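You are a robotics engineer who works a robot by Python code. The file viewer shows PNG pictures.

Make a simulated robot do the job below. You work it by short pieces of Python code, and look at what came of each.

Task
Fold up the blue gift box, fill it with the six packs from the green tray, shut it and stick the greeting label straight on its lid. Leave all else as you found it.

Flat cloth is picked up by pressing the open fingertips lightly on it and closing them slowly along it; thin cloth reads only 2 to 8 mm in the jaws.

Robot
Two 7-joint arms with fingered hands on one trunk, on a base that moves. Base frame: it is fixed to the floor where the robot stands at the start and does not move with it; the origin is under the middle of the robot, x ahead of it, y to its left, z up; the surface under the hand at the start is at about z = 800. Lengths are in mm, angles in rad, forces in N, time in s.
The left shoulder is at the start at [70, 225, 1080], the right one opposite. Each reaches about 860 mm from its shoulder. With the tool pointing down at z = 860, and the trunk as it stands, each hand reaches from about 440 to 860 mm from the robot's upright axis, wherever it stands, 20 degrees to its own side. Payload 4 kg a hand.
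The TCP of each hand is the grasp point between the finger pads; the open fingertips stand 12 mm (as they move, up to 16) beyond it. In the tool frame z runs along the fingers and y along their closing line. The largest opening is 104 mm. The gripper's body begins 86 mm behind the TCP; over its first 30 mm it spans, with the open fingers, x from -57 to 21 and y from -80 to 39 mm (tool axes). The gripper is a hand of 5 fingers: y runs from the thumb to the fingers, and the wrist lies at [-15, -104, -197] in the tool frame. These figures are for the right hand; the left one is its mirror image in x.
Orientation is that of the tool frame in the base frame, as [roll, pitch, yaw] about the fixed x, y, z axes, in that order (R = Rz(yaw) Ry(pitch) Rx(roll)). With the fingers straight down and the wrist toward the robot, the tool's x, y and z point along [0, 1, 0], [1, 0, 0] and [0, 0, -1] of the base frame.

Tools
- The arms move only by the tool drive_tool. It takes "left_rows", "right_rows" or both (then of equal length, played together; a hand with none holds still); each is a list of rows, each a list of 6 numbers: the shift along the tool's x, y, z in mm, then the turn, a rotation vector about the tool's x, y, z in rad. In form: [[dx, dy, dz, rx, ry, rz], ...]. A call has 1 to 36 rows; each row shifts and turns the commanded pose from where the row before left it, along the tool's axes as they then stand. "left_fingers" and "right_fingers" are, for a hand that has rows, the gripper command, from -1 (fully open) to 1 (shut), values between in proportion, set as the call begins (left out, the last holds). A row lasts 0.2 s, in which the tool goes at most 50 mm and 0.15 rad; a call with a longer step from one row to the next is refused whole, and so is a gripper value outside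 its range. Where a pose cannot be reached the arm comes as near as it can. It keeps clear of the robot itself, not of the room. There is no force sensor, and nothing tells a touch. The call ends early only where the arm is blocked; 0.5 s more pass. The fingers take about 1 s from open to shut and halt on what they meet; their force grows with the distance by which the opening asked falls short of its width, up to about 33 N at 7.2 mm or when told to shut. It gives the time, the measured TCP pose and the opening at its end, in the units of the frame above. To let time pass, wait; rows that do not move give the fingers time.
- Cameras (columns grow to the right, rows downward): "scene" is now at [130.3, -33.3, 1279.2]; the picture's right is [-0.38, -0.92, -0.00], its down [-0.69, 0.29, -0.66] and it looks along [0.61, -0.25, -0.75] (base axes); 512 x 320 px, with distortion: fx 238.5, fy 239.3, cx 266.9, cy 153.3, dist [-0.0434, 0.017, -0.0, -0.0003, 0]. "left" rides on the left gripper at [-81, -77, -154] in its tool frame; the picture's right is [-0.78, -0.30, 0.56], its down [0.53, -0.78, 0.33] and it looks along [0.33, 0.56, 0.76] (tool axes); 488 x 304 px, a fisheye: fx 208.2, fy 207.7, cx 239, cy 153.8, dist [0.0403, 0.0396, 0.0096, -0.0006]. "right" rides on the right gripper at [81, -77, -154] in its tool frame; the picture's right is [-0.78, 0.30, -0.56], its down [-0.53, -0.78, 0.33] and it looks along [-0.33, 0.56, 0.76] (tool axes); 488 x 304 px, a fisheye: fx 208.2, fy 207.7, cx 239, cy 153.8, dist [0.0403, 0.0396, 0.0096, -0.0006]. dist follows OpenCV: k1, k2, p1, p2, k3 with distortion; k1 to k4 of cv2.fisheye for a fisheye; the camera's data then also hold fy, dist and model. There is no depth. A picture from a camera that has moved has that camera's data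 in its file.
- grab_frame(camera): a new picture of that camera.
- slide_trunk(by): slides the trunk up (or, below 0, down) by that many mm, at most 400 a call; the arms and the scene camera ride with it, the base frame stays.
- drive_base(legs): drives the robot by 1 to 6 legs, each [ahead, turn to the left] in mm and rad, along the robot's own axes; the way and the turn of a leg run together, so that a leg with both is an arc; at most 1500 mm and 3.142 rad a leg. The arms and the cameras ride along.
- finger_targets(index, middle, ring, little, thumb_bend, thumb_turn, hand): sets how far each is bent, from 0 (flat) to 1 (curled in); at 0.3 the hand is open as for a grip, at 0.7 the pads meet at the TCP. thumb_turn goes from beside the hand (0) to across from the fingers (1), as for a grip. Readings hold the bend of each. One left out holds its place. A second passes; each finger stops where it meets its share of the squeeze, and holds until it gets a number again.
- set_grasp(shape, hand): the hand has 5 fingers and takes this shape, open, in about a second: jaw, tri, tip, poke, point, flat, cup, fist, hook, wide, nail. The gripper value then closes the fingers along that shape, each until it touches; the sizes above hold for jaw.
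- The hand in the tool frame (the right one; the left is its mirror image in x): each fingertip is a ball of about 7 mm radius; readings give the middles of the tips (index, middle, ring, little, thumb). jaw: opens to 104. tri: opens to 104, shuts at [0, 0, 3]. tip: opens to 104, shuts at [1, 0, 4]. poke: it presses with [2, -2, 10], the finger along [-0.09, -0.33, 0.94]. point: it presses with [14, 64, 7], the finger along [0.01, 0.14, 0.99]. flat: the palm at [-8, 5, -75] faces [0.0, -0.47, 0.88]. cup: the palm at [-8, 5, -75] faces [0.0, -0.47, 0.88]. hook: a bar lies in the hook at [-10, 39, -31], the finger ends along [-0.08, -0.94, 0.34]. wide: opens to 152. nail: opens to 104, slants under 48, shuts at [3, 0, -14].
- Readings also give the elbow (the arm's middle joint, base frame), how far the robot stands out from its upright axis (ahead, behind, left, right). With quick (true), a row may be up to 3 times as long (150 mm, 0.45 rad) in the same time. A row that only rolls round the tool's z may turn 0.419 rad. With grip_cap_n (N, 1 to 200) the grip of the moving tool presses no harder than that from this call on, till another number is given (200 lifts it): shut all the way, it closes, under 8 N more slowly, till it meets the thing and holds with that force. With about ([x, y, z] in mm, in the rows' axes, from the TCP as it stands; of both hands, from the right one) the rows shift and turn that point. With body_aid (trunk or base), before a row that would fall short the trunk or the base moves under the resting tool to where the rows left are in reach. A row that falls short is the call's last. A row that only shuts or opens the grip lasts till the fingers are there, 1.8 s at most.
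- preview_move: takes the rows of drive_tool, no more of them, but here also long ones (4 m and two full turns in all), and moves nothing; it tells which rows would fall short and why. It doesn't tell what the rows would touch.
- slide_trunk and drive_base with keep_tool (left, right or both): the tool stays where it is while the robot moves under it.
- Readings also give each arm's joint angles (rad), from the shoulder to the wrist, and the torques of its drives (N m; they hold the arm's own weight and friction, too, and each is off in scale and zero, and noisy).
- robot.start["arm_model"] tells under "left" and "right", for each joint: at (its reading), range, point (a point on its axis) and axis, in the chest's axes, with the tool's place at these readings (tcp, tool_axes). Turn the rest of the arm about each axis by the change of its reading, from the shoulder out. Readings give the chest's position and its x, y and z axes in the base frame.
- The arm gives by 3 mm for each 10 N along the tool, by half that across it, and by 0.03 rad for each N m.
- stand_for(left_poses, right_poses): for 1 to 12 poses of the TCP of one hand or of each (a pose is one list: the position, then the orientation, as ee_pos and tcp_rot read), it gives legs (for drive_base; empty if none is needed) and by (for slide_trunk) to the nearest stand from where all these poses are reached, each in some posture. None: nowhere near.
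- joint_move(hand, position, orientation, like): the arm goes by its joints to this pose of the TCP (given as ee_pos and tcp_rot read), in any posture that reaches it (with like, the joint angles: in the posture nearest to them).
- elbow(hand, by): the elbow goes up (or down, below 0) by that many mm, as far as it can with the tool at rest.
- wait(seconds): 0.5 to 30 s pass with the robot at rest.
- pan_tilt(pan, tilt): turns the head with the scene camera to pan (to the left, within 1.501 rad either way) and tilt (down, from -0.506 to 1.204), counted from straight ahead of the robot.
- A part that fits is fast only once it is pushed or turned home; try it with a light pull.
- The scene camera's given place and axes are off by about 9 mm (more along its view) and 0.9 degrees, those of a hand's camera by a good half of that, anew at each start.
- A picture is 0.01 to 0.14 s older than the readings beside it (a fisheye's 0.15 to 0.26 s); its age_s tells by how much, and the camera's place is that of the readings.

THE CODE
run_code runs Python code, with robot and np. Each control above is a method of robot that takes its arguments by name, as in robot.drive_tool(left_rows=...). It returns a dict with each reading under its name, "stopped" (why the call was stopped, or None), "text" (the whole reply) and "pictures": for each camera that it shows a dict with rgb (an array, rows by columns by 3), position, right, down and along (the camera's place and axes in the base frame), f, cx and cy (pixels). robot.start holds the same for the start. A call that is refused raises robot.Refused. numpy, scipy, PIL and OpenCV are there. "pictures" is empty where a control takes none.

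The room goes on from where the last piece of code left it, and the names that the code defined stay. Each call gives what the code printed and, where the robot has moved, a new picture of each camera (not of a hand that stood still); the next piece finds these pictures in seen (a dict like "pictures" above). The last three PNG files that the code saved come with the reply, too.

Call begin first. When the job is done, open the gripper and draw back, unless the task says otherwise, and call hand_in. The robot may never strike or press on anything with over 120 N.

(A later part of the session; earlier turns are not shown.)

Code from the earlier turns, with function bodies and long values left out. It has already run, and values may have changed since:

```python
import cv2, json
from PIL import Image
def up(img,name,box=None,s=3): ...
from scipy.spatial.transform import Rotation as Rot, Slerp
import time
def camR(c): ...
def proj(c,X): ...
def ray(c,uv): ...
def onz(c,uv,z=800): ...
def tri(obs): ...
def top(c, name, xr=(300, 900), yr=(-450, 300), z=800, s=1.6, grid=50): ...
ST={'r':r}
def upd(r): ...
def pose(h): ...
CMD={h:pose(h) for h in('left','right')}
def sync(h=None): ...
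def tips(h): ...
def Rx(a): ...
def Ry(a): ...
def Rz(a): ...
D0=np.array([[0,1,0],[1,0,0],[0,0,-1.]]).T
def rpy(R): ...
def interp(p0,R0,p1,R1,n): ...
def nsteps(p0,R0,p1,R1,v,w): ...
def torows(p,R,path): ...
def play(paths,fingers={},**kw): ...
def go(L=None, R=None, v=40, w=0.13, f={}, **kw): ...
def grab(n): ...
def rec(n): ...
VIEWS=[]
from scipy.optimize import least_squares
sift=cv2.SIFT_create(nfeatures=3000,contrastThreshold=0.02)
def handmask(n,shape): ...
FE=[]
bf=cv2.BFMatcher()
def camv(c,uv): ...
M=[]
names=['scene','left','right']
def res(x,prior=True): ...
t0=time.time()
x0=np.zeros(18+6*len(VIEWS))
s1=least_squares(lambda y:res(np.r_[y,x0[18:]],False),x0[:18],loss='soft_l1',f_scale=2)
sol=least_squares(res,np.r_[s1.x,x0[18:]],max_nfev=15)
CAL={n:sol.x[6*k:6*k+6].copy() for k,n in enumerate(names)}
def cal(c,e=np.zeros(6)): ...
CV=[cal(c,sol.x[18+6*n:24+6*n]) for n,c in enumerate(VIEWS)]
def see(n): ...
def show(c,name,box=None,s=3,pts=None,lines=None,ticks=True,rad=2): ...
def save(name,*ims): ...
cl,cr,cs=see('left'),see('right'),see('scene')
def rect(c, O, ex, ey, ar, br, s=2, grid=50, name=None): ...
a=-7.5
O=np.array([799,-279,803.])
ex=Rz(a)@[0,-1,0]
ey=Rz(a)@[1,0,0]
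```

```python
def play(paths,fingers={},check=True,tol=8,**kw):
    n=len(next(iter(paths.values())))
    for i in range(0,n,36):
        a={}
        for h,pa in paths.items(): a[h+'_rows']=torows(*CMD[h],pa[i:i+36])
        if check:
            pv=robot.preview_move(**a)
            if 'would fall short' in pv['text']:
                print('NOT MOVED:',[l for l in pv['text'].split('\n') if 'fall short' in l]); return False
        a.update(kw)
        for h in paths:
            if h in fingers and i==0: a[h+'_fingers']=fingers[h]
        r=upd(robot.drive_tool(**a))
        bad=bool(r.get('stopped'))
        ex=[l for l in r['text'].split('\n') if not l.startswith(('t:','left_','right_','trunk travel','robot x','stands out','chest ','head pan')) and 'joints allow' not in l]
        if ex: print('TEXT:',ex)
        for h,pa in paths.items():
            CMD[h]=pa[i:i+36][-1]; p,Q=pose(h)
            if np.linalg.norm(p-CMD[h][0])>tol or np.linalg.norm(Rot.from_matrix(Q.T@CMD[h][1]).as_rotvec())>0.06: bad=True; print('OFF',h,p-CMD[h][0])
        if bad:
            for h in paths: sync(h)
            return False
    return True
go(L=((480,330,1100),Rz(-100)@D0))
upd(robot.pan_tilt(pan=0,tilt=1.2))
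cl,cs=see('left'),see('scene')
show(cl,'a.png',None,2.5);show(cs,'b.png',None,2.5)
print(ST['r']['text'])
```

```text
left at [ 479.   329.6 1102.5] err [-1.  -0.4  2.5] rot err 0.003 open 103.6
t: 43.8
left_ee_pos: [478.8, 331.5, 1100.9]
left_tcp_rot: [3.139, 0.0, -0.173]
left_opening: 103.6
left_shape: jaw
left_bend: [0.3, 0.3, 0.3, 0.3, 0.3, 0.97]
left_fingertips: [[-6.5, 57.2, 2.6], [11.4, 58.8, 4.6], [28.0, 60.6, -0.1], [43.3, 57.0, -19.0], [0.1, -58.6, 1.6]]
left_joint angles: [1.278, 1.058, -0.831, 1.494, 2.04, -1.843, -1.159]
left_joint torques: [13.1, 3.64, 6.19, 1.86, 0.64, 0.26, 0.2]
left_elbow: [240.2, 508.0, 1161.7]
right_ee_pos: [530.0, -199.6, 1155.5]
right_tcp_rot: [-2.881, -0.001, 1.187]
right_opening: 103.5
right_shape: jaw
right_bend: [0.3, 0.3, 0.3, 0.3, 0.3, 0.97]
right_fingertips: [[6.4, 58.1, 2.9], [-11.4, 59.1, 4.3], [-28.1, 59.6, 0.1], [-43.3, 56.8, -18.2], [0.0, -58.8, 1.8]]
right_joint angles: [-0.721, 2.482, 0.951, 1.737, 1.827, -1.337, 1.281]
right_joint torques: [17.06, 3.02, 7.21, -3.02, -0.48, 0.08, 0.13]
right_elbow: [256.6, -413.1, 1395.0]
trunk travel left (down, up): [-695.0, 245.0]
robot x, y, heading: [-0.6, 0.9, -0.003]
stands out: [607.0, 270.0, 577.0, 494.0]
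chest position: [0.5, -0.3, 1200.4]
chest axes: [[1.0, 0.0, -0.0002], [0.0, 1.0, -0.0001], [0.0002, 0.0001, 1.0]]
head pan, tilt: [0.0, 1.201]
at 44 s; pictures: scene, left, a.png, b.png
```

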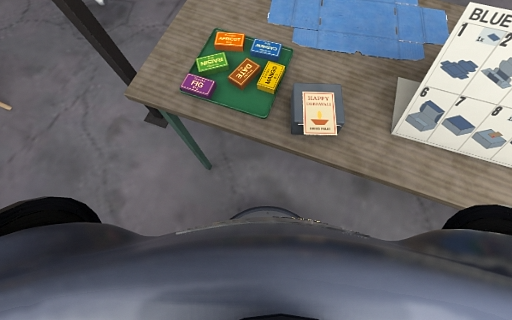

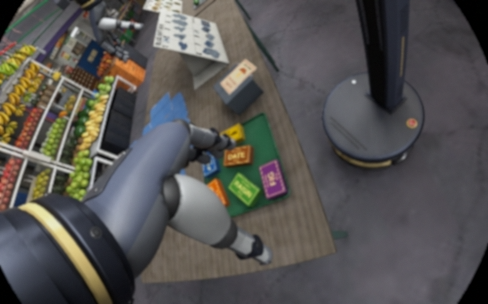

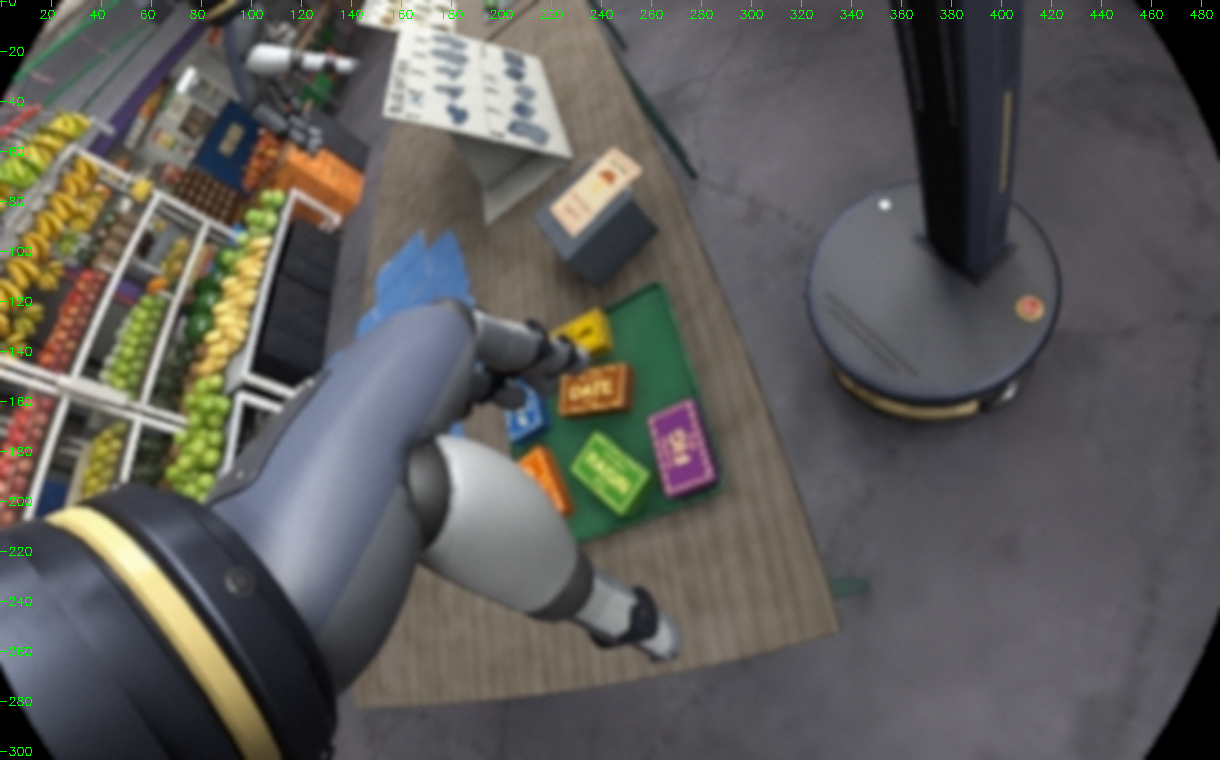

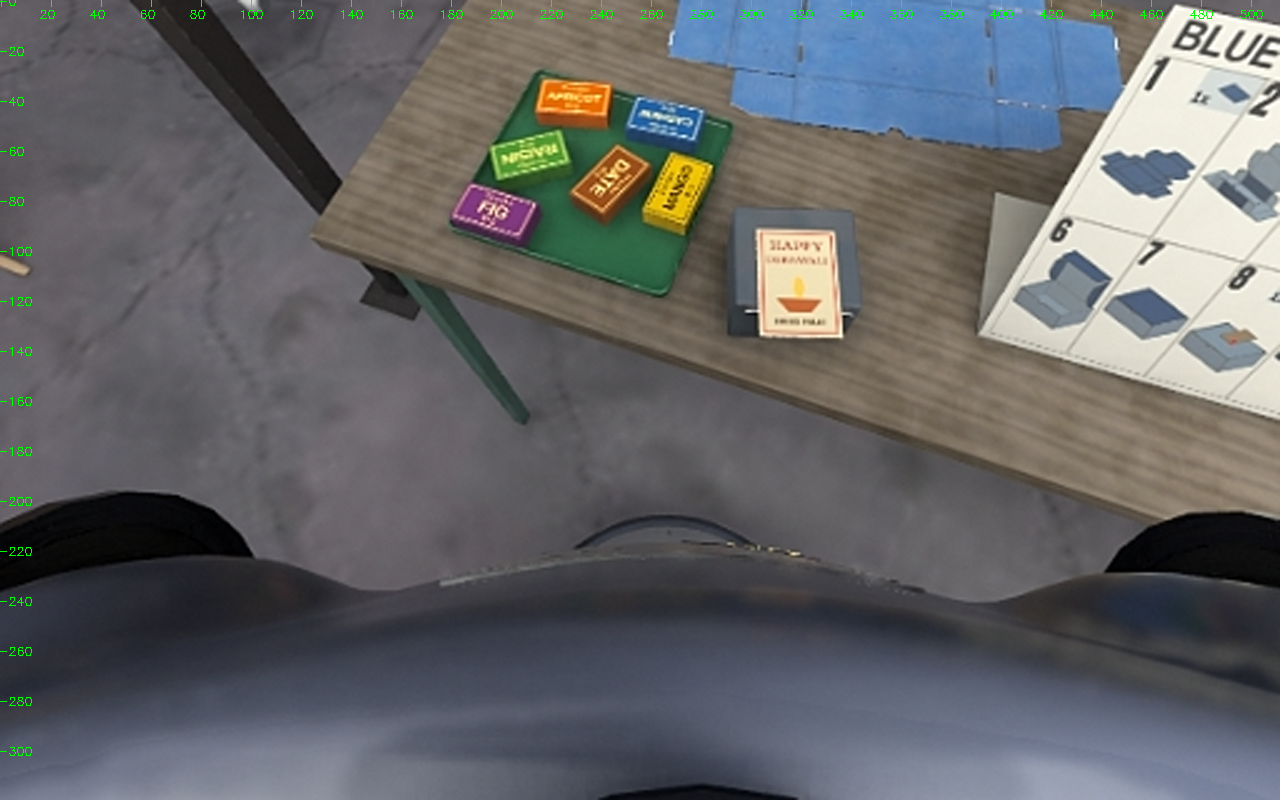

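```python
AM=robot.start['arm_model']
def fk(h,q,full=False):
    m=AM[h];R=np.eye(3);t=np.zeros(3);pts=[];axs=[]
    for i in range(7):
        a=np.array(m['axis'][i]);a=a/np.linalg.norm(a);p=np.array(m['point'][i])
        pts.append(R@p+t);axs.append(R@a)
        Q=Rot.from_rotvec(a*(q[i]-m['at'][i])).as_matrix()
        t=t+R@(p-Q@p);R=R@Q
    p=R@np.array(m['tcp'])+t;T=R@np.array(m['tool_axes']).T
    return (p,T,np.array(pts),np.array(axs)) if full else (p,T)
def chest():
    r=ST['r'];return np.array(r['chest position']),np.array(r['chest axes']).T
for h in('left','right'):
    p,T,pts,_=fk(h,ST['r'][h+'_joint angles'],True);cp,cR=chest()
    print(cp+cR@p,pose(h)[0],(cR@T-pose(h)[1]).round(3).max(),cp+cR@pts[3],ST['r'][h+'_elbow'], T.T@(pts[5]-p))
go(R=((480,-150,1170),Rz(20)@D0))
go(L=((480,230,1150),Rx(-40)@Rz(-115)@D0))
cl=see('left');show(cl,'a.png',None,2.5,pts=[(x,0,z) for x in(-100,0,100,200) for z in(800,900,1000,1100,1200)])
```

```text
[ 478.6  330.9 1101.1] [ 478.8  331.5 1100.9] 0.001 [ 241.6  505.2 1162.8] [240.2, 508.0, 1161.7] [  15.1 -104.5 -197.2]
[ 530.6 -200.8 1157.4] [ 530.  -199.6 1155.5] 0.002 [ 257.7 -414.4 1396.3] [256.6, -413.1, 1395.0] [ -15.  -104.5 -197.3]
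right at [ 480.6 -152.1 1171.2] err [ 0.6 -2.1  1.2] rot err 0.009 open 103.5
left at [ 477.6  232.5 1151.4] err [-2.4  2.5  1.4] rot err 0.007 open 103.6
at 47 s; pictures: scene, right, left, a.png
```

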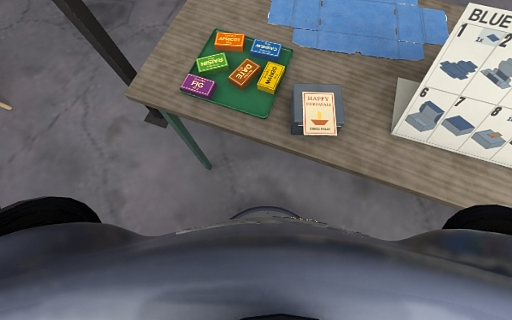

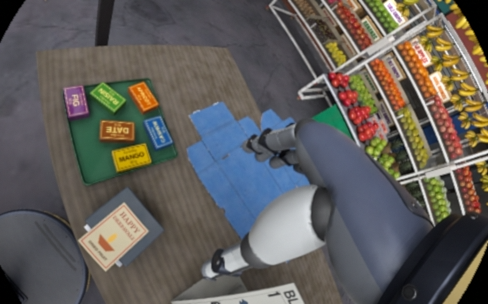

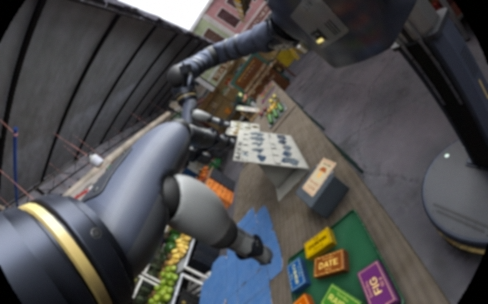

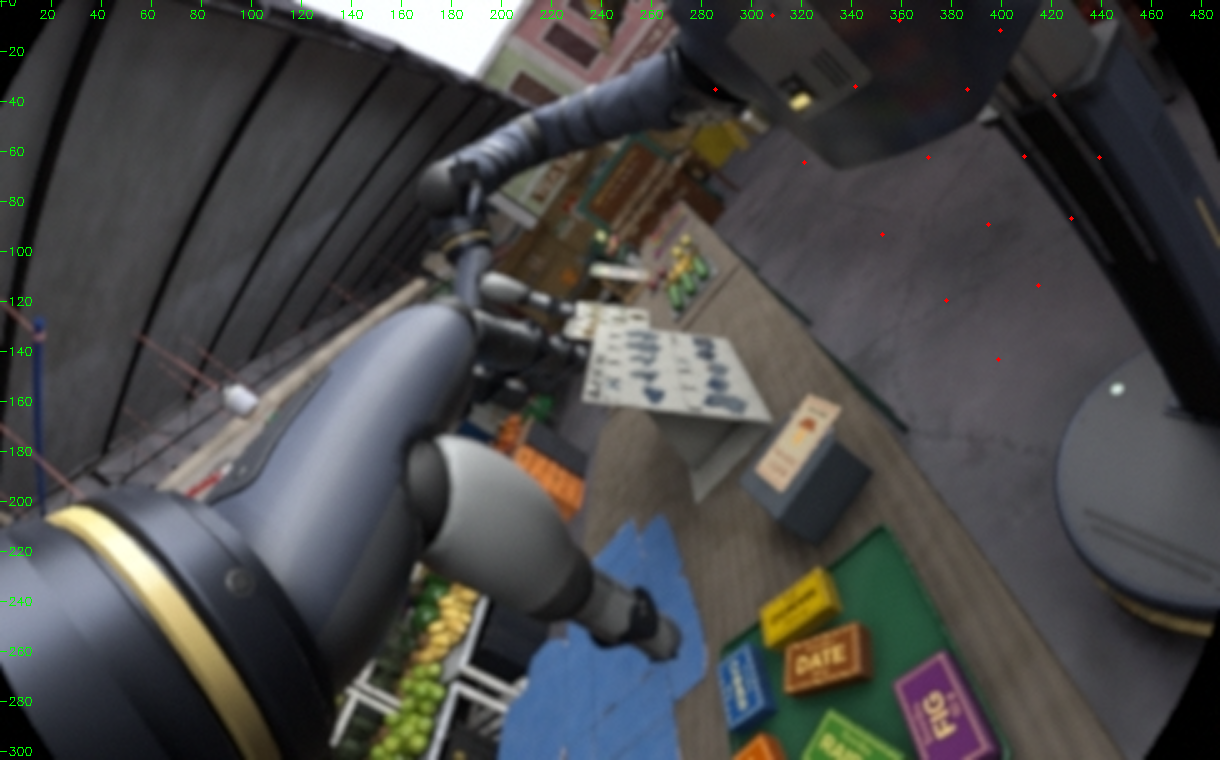

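```python
LIM=np.array(AM['left']['range'])
def ik(h,p,R,q0,qn=None,it=80,cp=None,cR=None,wn=0.15):
    if cp is None: cp,cR=chest()
    pt=cR.T@(np.asarray(p)-cp);Rt=cR.T@R;q=np.array(q0,float)
    for k in range(it):
        pp,T,pts,ax=fk(h,q,True)
        e=np.r_[(pt-pp)/300,Rot.from_matrix(Rt@T.T).as_rotvec()]
        J=np.vstack([np.cross(ax,pp-pts).T/300,ax.T])
        Ji=J.T@np.linalg.inv(J@J.T+1e-3*np.eye(6))
        dq=Ji@e
        if k<it-10:
            mid=LIM.mean(1);hw=(LIM[:,1]-LIM[:,0])/2;u=(q-mid)/hw
            g=-u**5*2 if qn is None else (np.array(qn)-q)-u**7*2
            dq+=(np.eye(7)-Ji@J)@g*wn
        m=np.abs(dq).max()
        if m>0.3: dq*=0.3/m
        q=np.clip(q+dq,LIM[:,0],LIM[:,1])
    pp,T,pts,ax=fk(h,q,True)
    err=np.linalg.norm(pt-pp)+300*np.linalg.norm(Rot.from_matrix(Rt@T.T).as_rotvec())
    return q,err,cp+cR@pts[3],np.minimum(q-LIM[:,0],LIM[:,1]-q).min()
def iks(h,p,R,n=12,**kw):
    rng=np.random.default_rng(0);out=[]
    for k in range(n):
        q0=np.array([1.3,0.7,-0.8,1.4,1.0,-1.2,0]) if k==0 else LIM[:,0]+rng.random(7)*(LIM[:,1]-LIM[:,0])
        q,e,el,m=ik(h,p,R,q0,**kw)
        if e<3 and not any(np.abs(q-o[0]).max()<0.5 for o in out): out.append((q,el,m))
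    return sorted(out,key=lambda o:-o[2])
np.set_printoptions(precision=2)
for o in iks('right',(430,-40,1200),Rz(80)@D0): print(o)
print()
for o in iks('right',(580,-130,900),Rz(80)@D0): print(o)
print()
for o in iks('right',(580,-100,900),D0): print(o)
print()
for o in iks('left',(580,100,900),D0): print(o)
print(ST['r']['right_joint angles'],ST['r']['left_joint angles'])
```

```text
(array([ 1.74,  0.65, -1.15,  1.86,  1.93, -1.38, -0.07]), array([ 339.01, -408.14, 1256.47]), np.float64(0.6285514905669156))
(array([-0.85,  2.46,  1.3 ,  1.86,  2.35, -0.99, -0.34]), array([ 275.97, -416.19, 1374.45]), np.float64(0.1045134923380564))

(array([ 1.05,  0.63, -1.05,  1.39,  1.59, -1.22, -0.83]), array([ 316.12, -402.84, 1072.4 ]), np.float64(0.7879967445679921))
(array([ 1.08,  0.64, -1.1 ,  1.39, -1.52,  1.19,  2.32]), array([ 317.65, -406.36, 1080.51]), np.float64(0.6867363780192508))

(array([ 1.15,  0.59, -1.35,  1.79,  0.63, -1.36,  1.2 ]), array([ 332.39, -390.56, 1088.97]), np.float64(0.6430311318054636))
(array([ 1.5 ,  0.59, -1.81,  1.79, -2.35,  1.16, -1.69]), array([ 354.89, -389.97, 1177.22]), np.float64(0.5077399125066884))

(array([ 1.15,  0.58, -1.36,  1.78,  0.63, -1.37,  1.21]), array([ 333.82,  391.36, 1089.08]), np.float64(0.6405765326198058))
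(array([ 1.5 ,  0.58, -1.81,  1.78, -2.35,  1.16, -1.69]), array([ 356.42,  390.4 , 1177.75]), np.float64(0.5093434418098588))
[-0.677, 2.288, 1.073, 2.075, 1.691, -1.047, 0.841] [1.066, 0.935, -0.63, 1.436, 2.506, -1.681, -1.421]
at 47 s; pictures: none, as the robot has not moved
```

```python
go(L=((480,330,1150),Rz(-60)@D0))
upd(robot.slide_trunk(by=100)); sync()
q,e,el,m=ik('right',(400,-40,1270),Rz(80)@D0,[1.74,0.65,-1.15,1.86,1.93,-1.38,-0.07]);print(q,e,el,m)
upd(robot.joint_move(hand='right',position=[400,-40,1270],orientation=rpy(Rz(80)@D0),like=[float(x) for x in q])); sync()
print(ST['r']['right_joint angles'],ST['r']['right_elbow'])
upd(robot.pan_tilt(pan=-0.15,tilt=0.6))
ims=[]
def handshot(h='right',s=4):
    c=see('scene');p,R=pose(h);uv=proj(c,p+R@[0,0,-45])
    return show(c,None,(uv[0]-90,uv[1]-65,uv[0]+90,uv[1]+65),s,tips(h),ticks=False)
def grip(h,f,n=1,**kw):
    return upd(robot.drive_tool(**{h+'_rows':[[0]*6]*n,h+'_fingers':f},**kw))
def pr(h='right'):
    r=ST['r'];print(r[h+'_shape'],r[h+'_opening'],r[h+'_bend'],r[h+'_fingertips'])
ims.append(handshot());pr()
upd(robot.set_grasp(shape='nail',hand='right'));pr()
grip('right',0.2);ims.append(handshot());pr()
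grip('right',0.9);ims.append(handshot());pr()
upd(robot.set_grasp(shape='jaw',hand='right'));grip('right',0.9);ims.append(handshot());pr()
save('a.png',*ims[:2]);save('b.png',*ims[2:])
```

```text
left at [ 478.2  332.4 1149.9] err [-1.8  2.4 -0.1] rot err 0.005 open 103.6
[ 1.7   0.7  -1.16  2.02  1.89 -1.32  0.01] 5.833381037768925e-13 [ 331.57 -422.51 1342.7 ] 0.49552415225707813
[1.684, 0.686, -1.127, 2.011, 1.883, -1.346, 0.012] [335.0, -417.4, 1338.7]
jaw 103.5 [0.3, 0.3, 0.3, 0.3, 0.3, 0.97] [[6.4, 58.1, 2.9], [-11.4, 59.1, 4.3], [-28.1, 59.6, 0.1], [-43.3, 56.8, -18.2], [0.0, -58.8, 1.8]]
nail 97.6 [0.31, 0.92, 0.93, 0.92, 0.33, 0.97] [[-0.8, 57.7, 2.0], [-8.6, -3.4, -46.2], [-25.3, -7.4, -52.7], [-35.5, -8.8, -56.3], [0.0, -58.8, 1.8]]
nail 45.3 [0.65, 0.93, 0.95, 0.96, 0.39, 1.0] [[0.8, 27.6, -13.9], [-8.8, -3.6, -47.0], [-25.0, -6.7, -55.2], [-35.6, -8.4, -61.6], [0.5, -30.2, -12.6]]
nail 4.5 [0.75, 0.93, 0.95, 0.96, 0.5, 1.0] [[3.8, 10.1, -13.7], [-8.8, -3.6, -47.0], [-25.0, -6.7, -55.2], [-36.8, -7.8, -62.1], [1.6, -10.0, -14.7]]
jaw 4.7 [0.68, 0.68, 0.68, 0.68, 0.68, 1.0] [[6.5, 10.1, 4.0], [-10.9, 9.5, 3.2], [-27.3, 9.2, 0.2], [-43.0, 12.0, -12.4], [0.2, -10.8, 3.2]]
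at 65 s; pictures: scene, right, left, a.png, b.png
```

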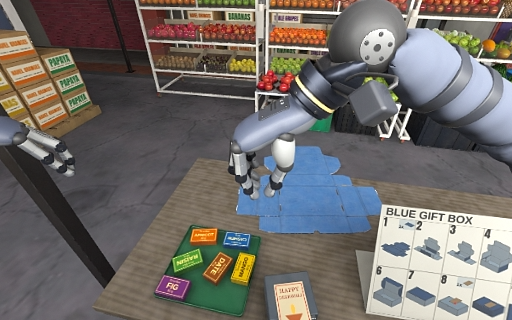

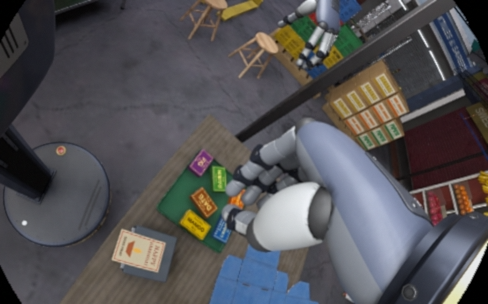

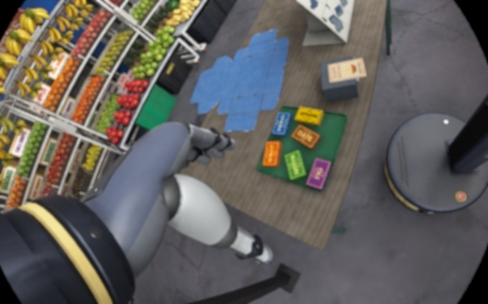

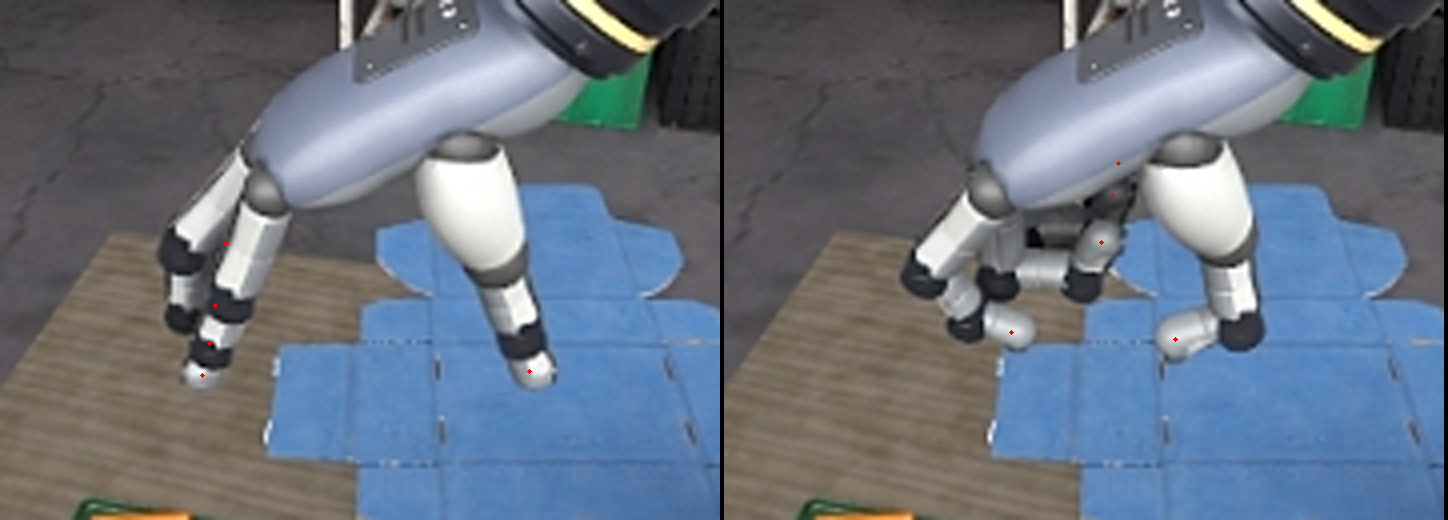

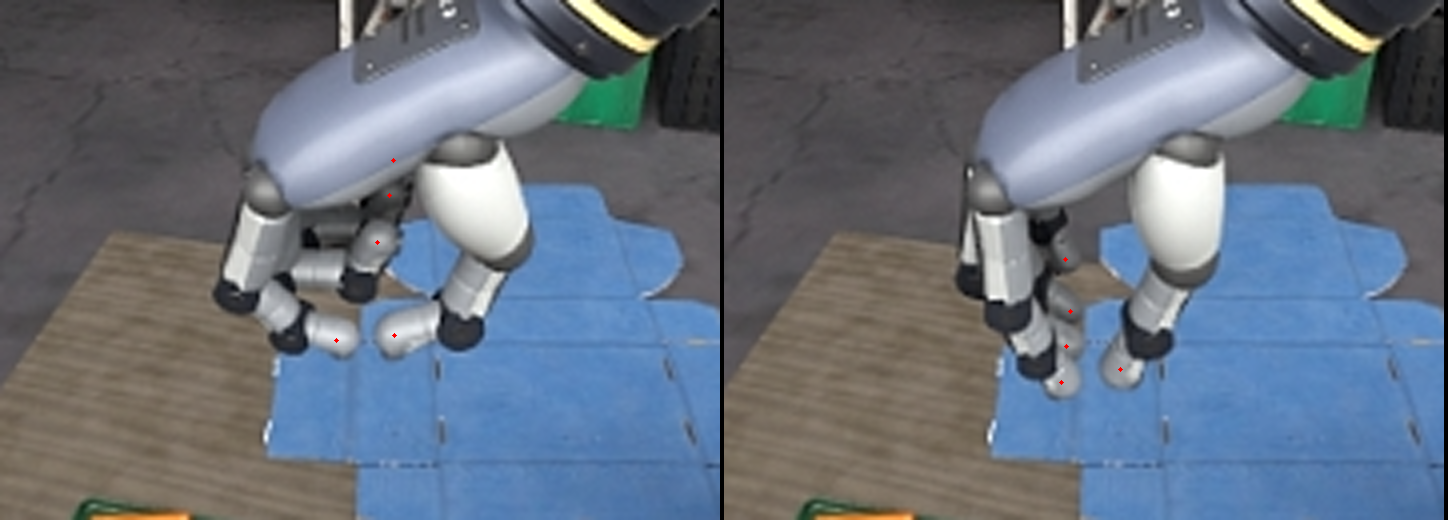

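```python
def ft(h,i=None,m=None,r=None,l=None,tb=None,tt=None):
    a={k:float(v) for k,v in dict(index=i,middle=m,ring=r,little=l,thumb_bend=tb,thumb_turn=tt).items() if v is not None}
    return upd(robot.finger_targets(hand=h,**a))
ims=[];FT={}
for b in (0,0.15,0.3,0.45,0.6):
    ft('right',b,b,b,b,b,1);pr();FT[b]=np.array(ST['r']['right_fingertips'])
    if b in(0,0.15,0.6): ims.append(handshot(s=2.6))
for b,tb,tt in ((0.7,0.0,0.5),(0.8,0.0,0),(0.9,0.3,0),(1.0,0.3,0.5)):
    ft('right',b,b,b,b,tb,tt);pr();FT[b]=np.array(ST['r']['right_fingertips'])
    if b!=0.9: ims.append(handshot(s=2.6))
for s in('wide','poke','point','flat','hook','tip'):
    upd(robot.set_grasp(shape=s,hand='right'));pr();ims.append(handshot(s=2.6))
ims=[cv2.resize(i,(468,338)) for i in ims]
save('a.png',np.vstack([np.hstack(ims[k:k+3]) for k in(0,3,6,9)]))
```

```text
fingers 124.3 [0.28, 0.24, 0.24, 0.25, 0.1, 0.95] [[9.0, 63.1, 0.3], [-10.7, 68.1, 3.9], [-30.5, 67.5, -2.7], [-47.9, 61.4, -22.8], [3.4, -75.3, -4.7]]
fingers 136.3 [0.15, 0.15, 0.15, 0.16, 0.16, 0.99] [[8.5, 78.7, -8.0], [-10.9, 84.7, -2.7], [-30.9, 80.3, -8.3], [-48.2, 66.7, -26.2], [0.7, -72.3, -3.0]]
fingers 102.9 [0.31, 0.3, 0.3, 0.3, 0.34, 0.97] [[5.2, 58.3, 2.9], [-11.2, 59.4, 3.6], [-27.7, 58.2, 0.0], [-43.3, 57.3, -19.7], [0.2, -59.0, 1.1]]
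fingers 76.7 [0.36, 0.45, 0.45, 0.45, 0.43, 0.99] [[7.9, 51.3, 5.5], [-11.5, 38.5, 3.9], [-26.5, 39.4, 0.1], [-42.0, 41.7, -11.8], [0.0, -40.8, 3.2]]
fingers 26.4 [0.6, 0.59, 0.6, 0.59, 0.61, 1.0] [[6.2, 20.0, 4.3], [-11.2, 21.3, 4.5], [-27.6, 21.5, -0.7], [-43.6, 23.8, -12.1], [0.5, -21.0, 2.8]]
fingers 84.8 [0.7, 0.7, 0.7, 0.7, 0.0, 0.64] [[6.6, 7.4, 3.6], [-10.5, 6.4, 4.1], [-28.4, 8.9, 0.7], [-42.8, 8.8, -12.1], [55.3, -77.2, -20.7]]
fingers 104.6 [0.78, 0.8, 0.8, 0.8, 0.0, 0.2] [[5.2, -9.4, -9.7], [-10.0, -10.0, -16.5], [-25.1, -11.6, -20.3], [-36.7, -9.4, -26.7], [98.8, -58.0, -66.5]]
fingers 99.8 [0.88, 0.9, 0.9, 0.89, 0.3, 0.01] [[3.8, -17.0, -32.4], [-9.2, -13.8, -38.6], [-23.2, -17.2, -44.7], [-32.2, -13.6, -44.6], [107.7, -27.1, -80.2]]
fingers 73.8 [0.98, 1.0, 1.0, 0.99, 0.3, 0.47] [[4.9, -9.3, -54.0], [-10.0, -7.2, -56.5], [-25.0, -10.2, -62.4], [-36.0, -11.7, -66.2], [74.4, -55.0, -22.7]]
wide 126.3 [0.17, 0.19, 0.16, 0.18, 0.0, 0.84] [[5.7, 79.6, -12.0], [-11.0, 78.6, -10.0], [-27.7, 78.8, -14.1], [-45.5, 67.1, -26.9], [1.7, -82.6, -13.4]]
poke 0.1 [0.68, 0.91, 0.93, 0.92, 1.0, 0.94] [[1.0, 5.2, 4.2], [-8.7, -3.4, -44.9], [-25.0, -6.4, -53.3], [-37.0, -7.7, -55.8], [11.0, 1.5, -38.8]]
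point 0.1 [0.28, 0.96, 0.97, 0.97, 0.98, 0.6] [[13.7, 64.0, -0.9], [-10.2, -7.8, -52.0], [-25.4, -10.2, -58.6], [-36.7, -9.6, -61.4], [17.9, 33.2, -27.0]]
flat 0.1 [0.0, 0.03, 0.06, 0.15, 0.33, 0.11] [[12.9, 95.4, -23.9], [-10.8, 101.9, -13.7], [-31.4, 92.3, -17.5], [-56.6, 67.3, -27.6], [42.5, 55.8, -47.7]]
hook 39.9 [0.59, 0.5, 0.54, 0.62, 0.74, 0.15] [[8.4, 33.5, -16.4], [-9.5, 38.7, -9.2], [-27.9, 34.7, -13.5], [-46.9, 26.1, -28.2], [48.9, 49.4, -43.4]]
tip 94.4 [0.31, 0.92, 0.92, 0.93, 0.32, 0.93] [[-0.5, 58.2, 2.2], [-9.1, -2.3, -45.5], [-25.2, -5.7, -50.6], [-38.6, -8.3, -57.4], [6.6, -54.3, 3.5]]
at 83 s; pictures: scene, right, a.png
```

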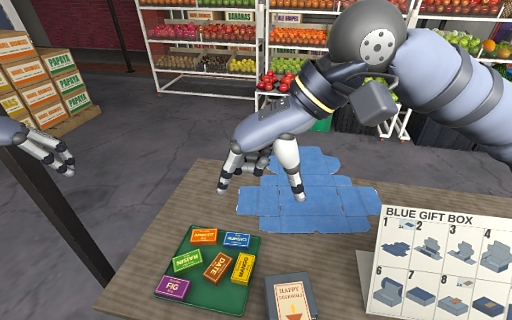

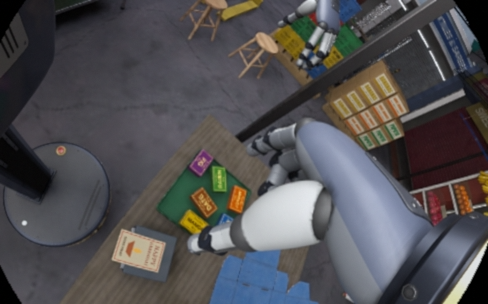

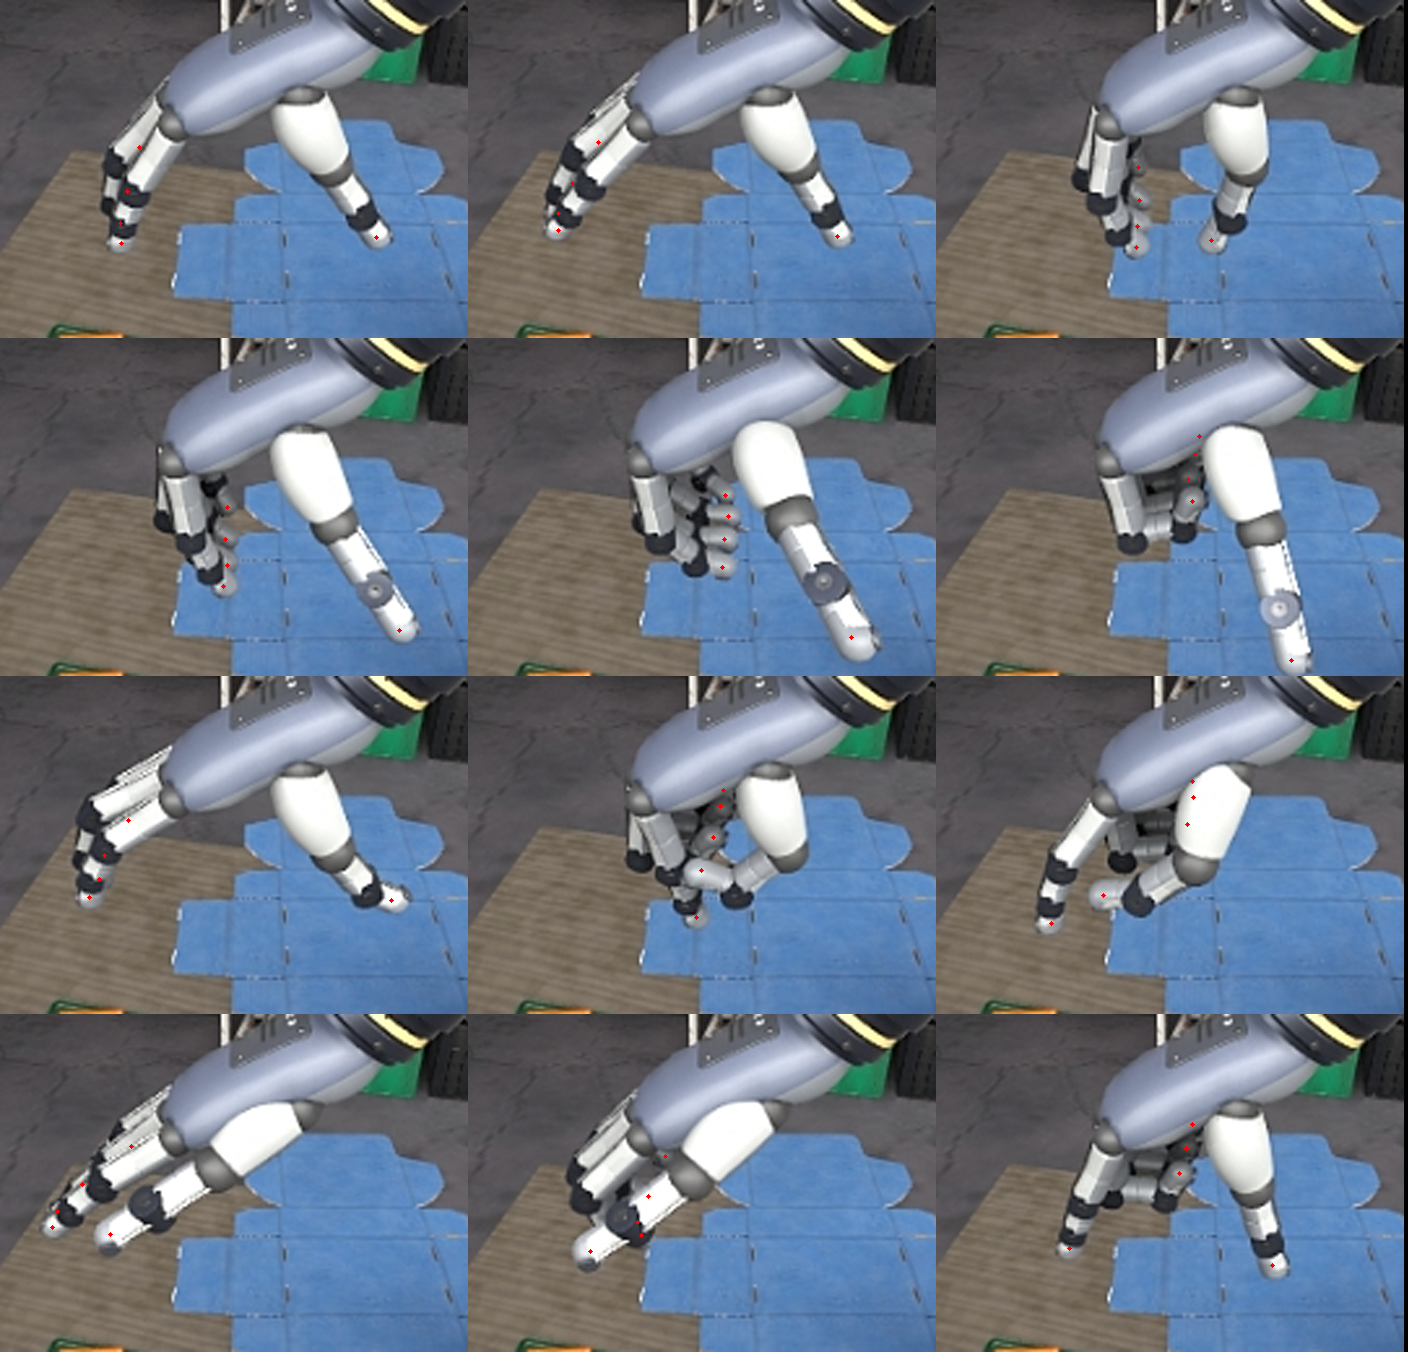

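```python
upd(robot.set_grasp(shape='jaw',hand='right'))
go(L=((380,200,1150),Rz(-45)@D0),R=((380,-200,1150),Rz(45)@D0))
FL=[]
for p,t in[(1.45,0.7),(0.7,0.6),(0.0,0.5),(-0.6,0.5)]:
    upd(robot.pan_tilt(pan=p,tilt=t));FL.append(see('scene'))
print(ST['r']['stands out'])
a=[top(c,None,(-800,3200),(-1800,2200),0,0.17,500) for c in FL]
save('a.png',np.vstack([np.hstack(a[:2]),np.hstack(a[2:])]))
save('b.png',np.vstack([np.hstack([show(c,None,None,1.4,ticks=False) for c in FL[k:k+2]]) for k in(0,2)]))
```

```text
left at [ 377.5  202.3 1149.1] err [-2.5  2.3 -0.9] rot err 0.009 open 103.6
right at [ 382.6 -200.1 1147.5] err [ 2.6 -0.1 -2.5] rot err 0.003 open 102.6
[462.0, 270.0, 614.0, 612.0]
at 92 s; pictures: scene, right, left, a.png, b.png
```

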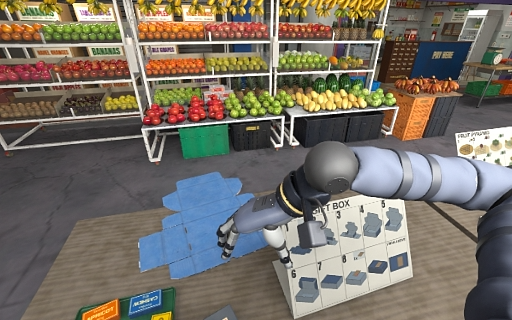

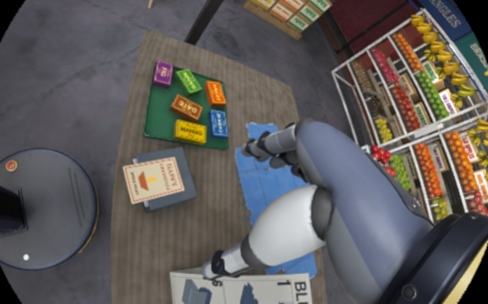

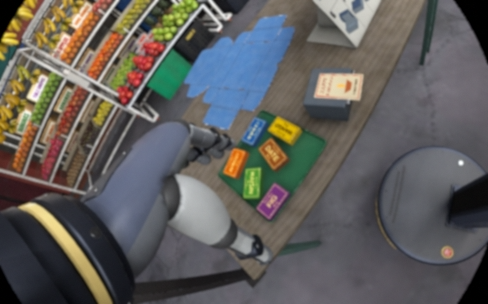

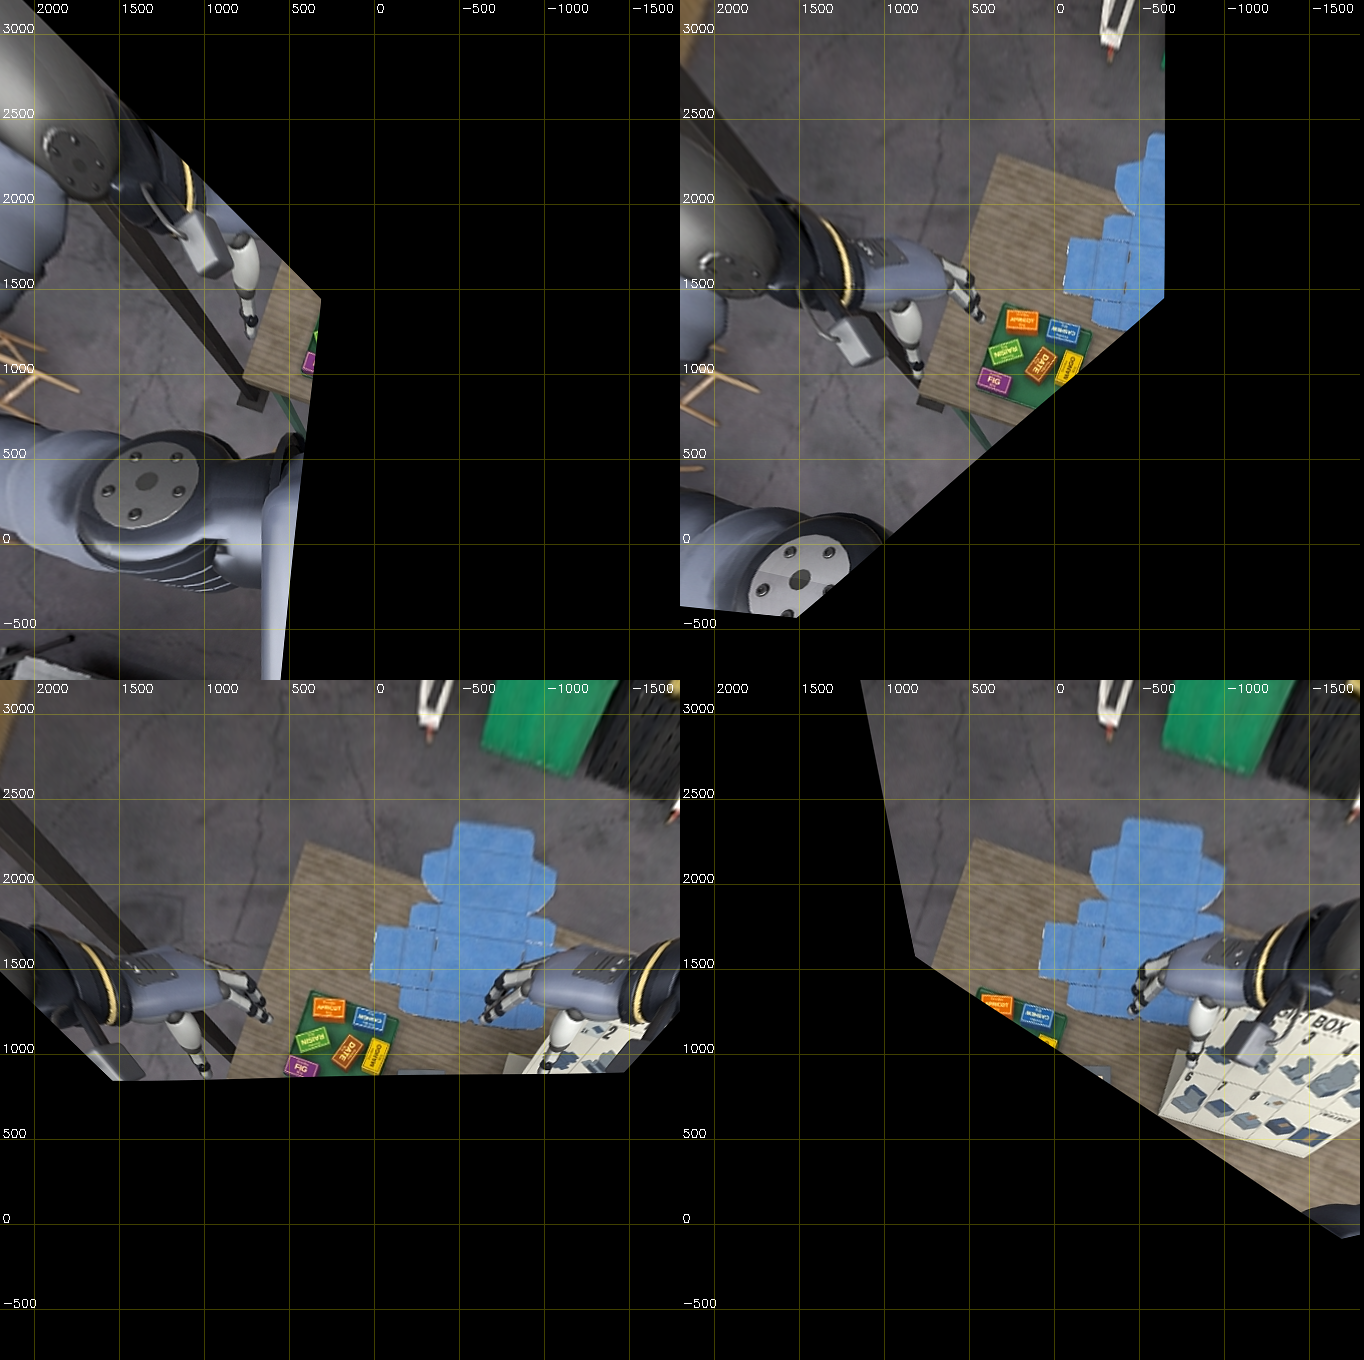

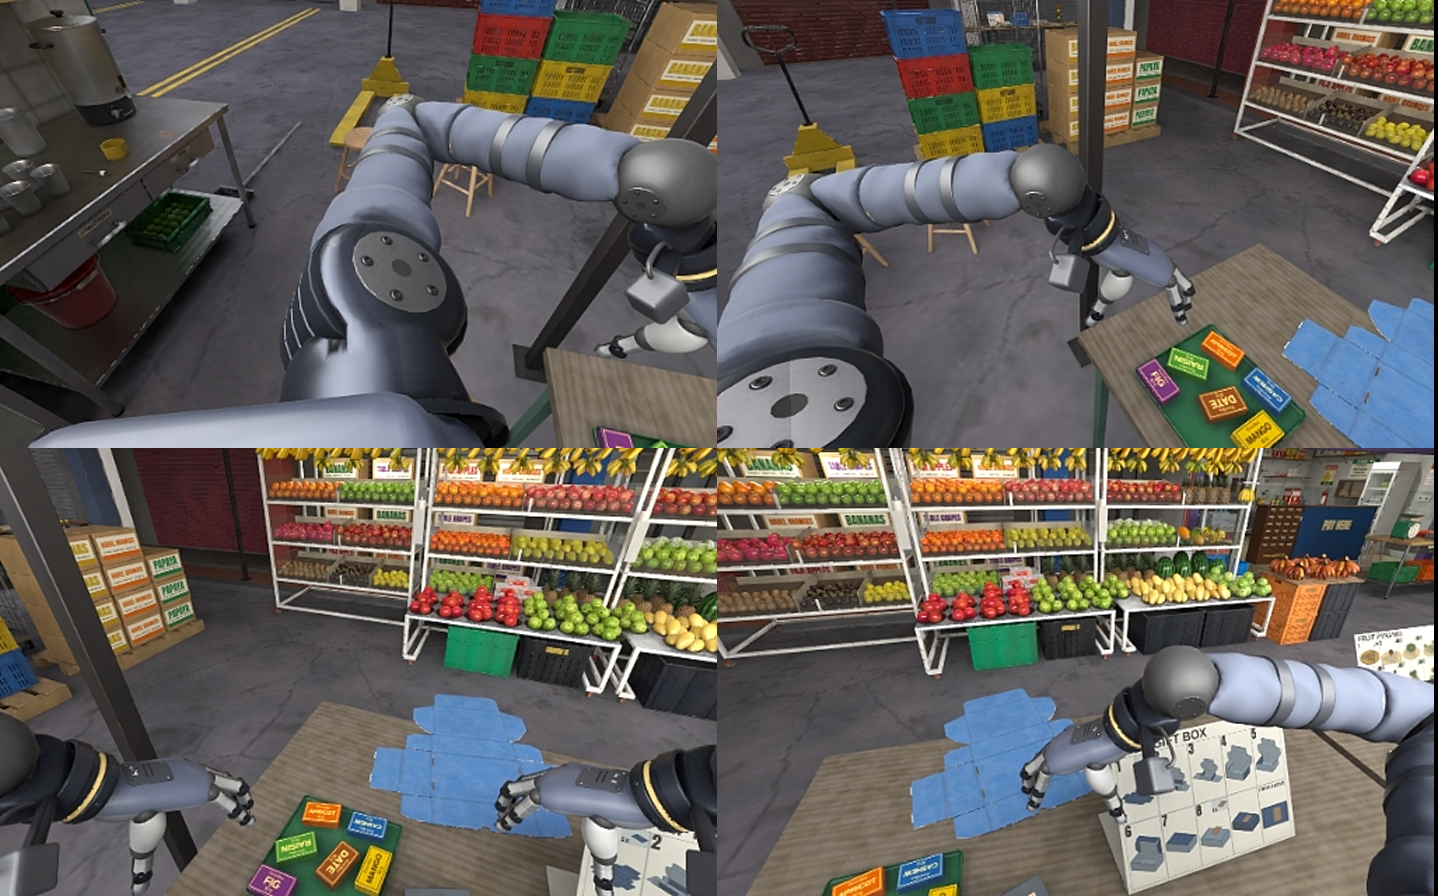

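```python
def jmove(h,p,R,like=None,q0=None):
    if like is None:
        like,e,el,m=ik(h,p,R,q0 if q0 is not None else [1.2,0.6,-1.0,1.6,1.0,-1.2,0.3]);print('ik',like,round(e,1),el,round(m,2))
    upd(robot.joint_move(hand=h,position=[float(x) for x in p],orientation=rpy(R),like=[float(x) for x in like])); sync()
    CMD[h]=(np.array(p,float),R)
    print(h,pose(h)[0],ST['r'][h+'_joint angles'],ST['r'][h+'_elbow'])
for h,s in(('left',1),('right',-1)):
    p=(520,s*170,1230);R=Rx(s*-30)@Ry(-50)@D0
    print(ik(h,p,R,[0.3,0.2,-0.3,2.0,0.5,-0.8,0.3],qn=[0.3,0.1,-0.2,2.0,0.5,-0.8,0.3]))
go(L=((520,170,1230),Rx(-30)@Ry(-50)@D0),R=((520,-170,1230),Rx(30)@Ry(-50)@D0))
for h in('left','right'): upd(robot.elbow(hand=h,by=-300)); print(ST['r'][h+'_elbow'],ST['r'][h+'_joint angles'])
print(ST['r']['stands out'])
FL=[]
for p,t in[(1.45,0.6),(0.8,0.6)]:
    upd(robot.pan_tilt(pan=p,tilt=t));FL.append(see('scene'))
save('a.png',*[top(c,None,(-1200,3000),(-200,3200),0,0.2,500) for c in FL])
save('b.png',*[show(c,None,None,1.4,ticks=False) for c in FL])
```

```text
(array([ 0.25, -0.  , -0.08,  2.51, -0.06, -1.25,  0.56]), np.float64(4.903081945987092), array([172.01, 221.98, 981.15]), np.float64(0.0))
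(array([ 0.25, -0.  , -0.08,  2.51, -0.06, -1.25,  0.56]), np.float64(5.137798655902453), array([ 172.  , -222.09,  981.18]), np.float64(0.0))
NOT MOVED: ['left hand would fall short: row 5, 6, 7, 8, 9, 10, 11 (row 5: joint 4 at its end (1 is at the shoulder); short by 13.0 mm and 0.122 rad; the last pose is in reach with the trunk moved by 50.0 mm; with body_aid the robot looks for a place from which the rows are in reach)', 'right hand would fall short: row 5, 6, 7, 8, 9, 10, 11 (row 5: joint 4 at its end (1 is at the shoulder); short by 14.0 mm and 0.122 rad; the last pose is in reach with the trunk moved by 50.0 mm; with body_aid the robot looks for a place from which the rows are in reach)']
left at [ 377.9  202.3 1149.4] err [-142.1   32.3  -80.6] rot err 1.400 open 103.6
right at [ 383.1 -200.5 1147.3] err [-136.9  -30.5  -82.7] rot err 1.389 open 102.6
[225.3, 412.1, 1077.1] [0.536, 0.599, 0.012, 2.44, 1.255, -2.005, 0.15]
[227.6, -406.4, 1073.6] [0.536, 0.585, 0.005, 2.431, 1.23, -2.004, 0.147]
[462.0, 270.0, 486.0, 482.0]
at 100 s; pictures: scene, a.png, b.png
```

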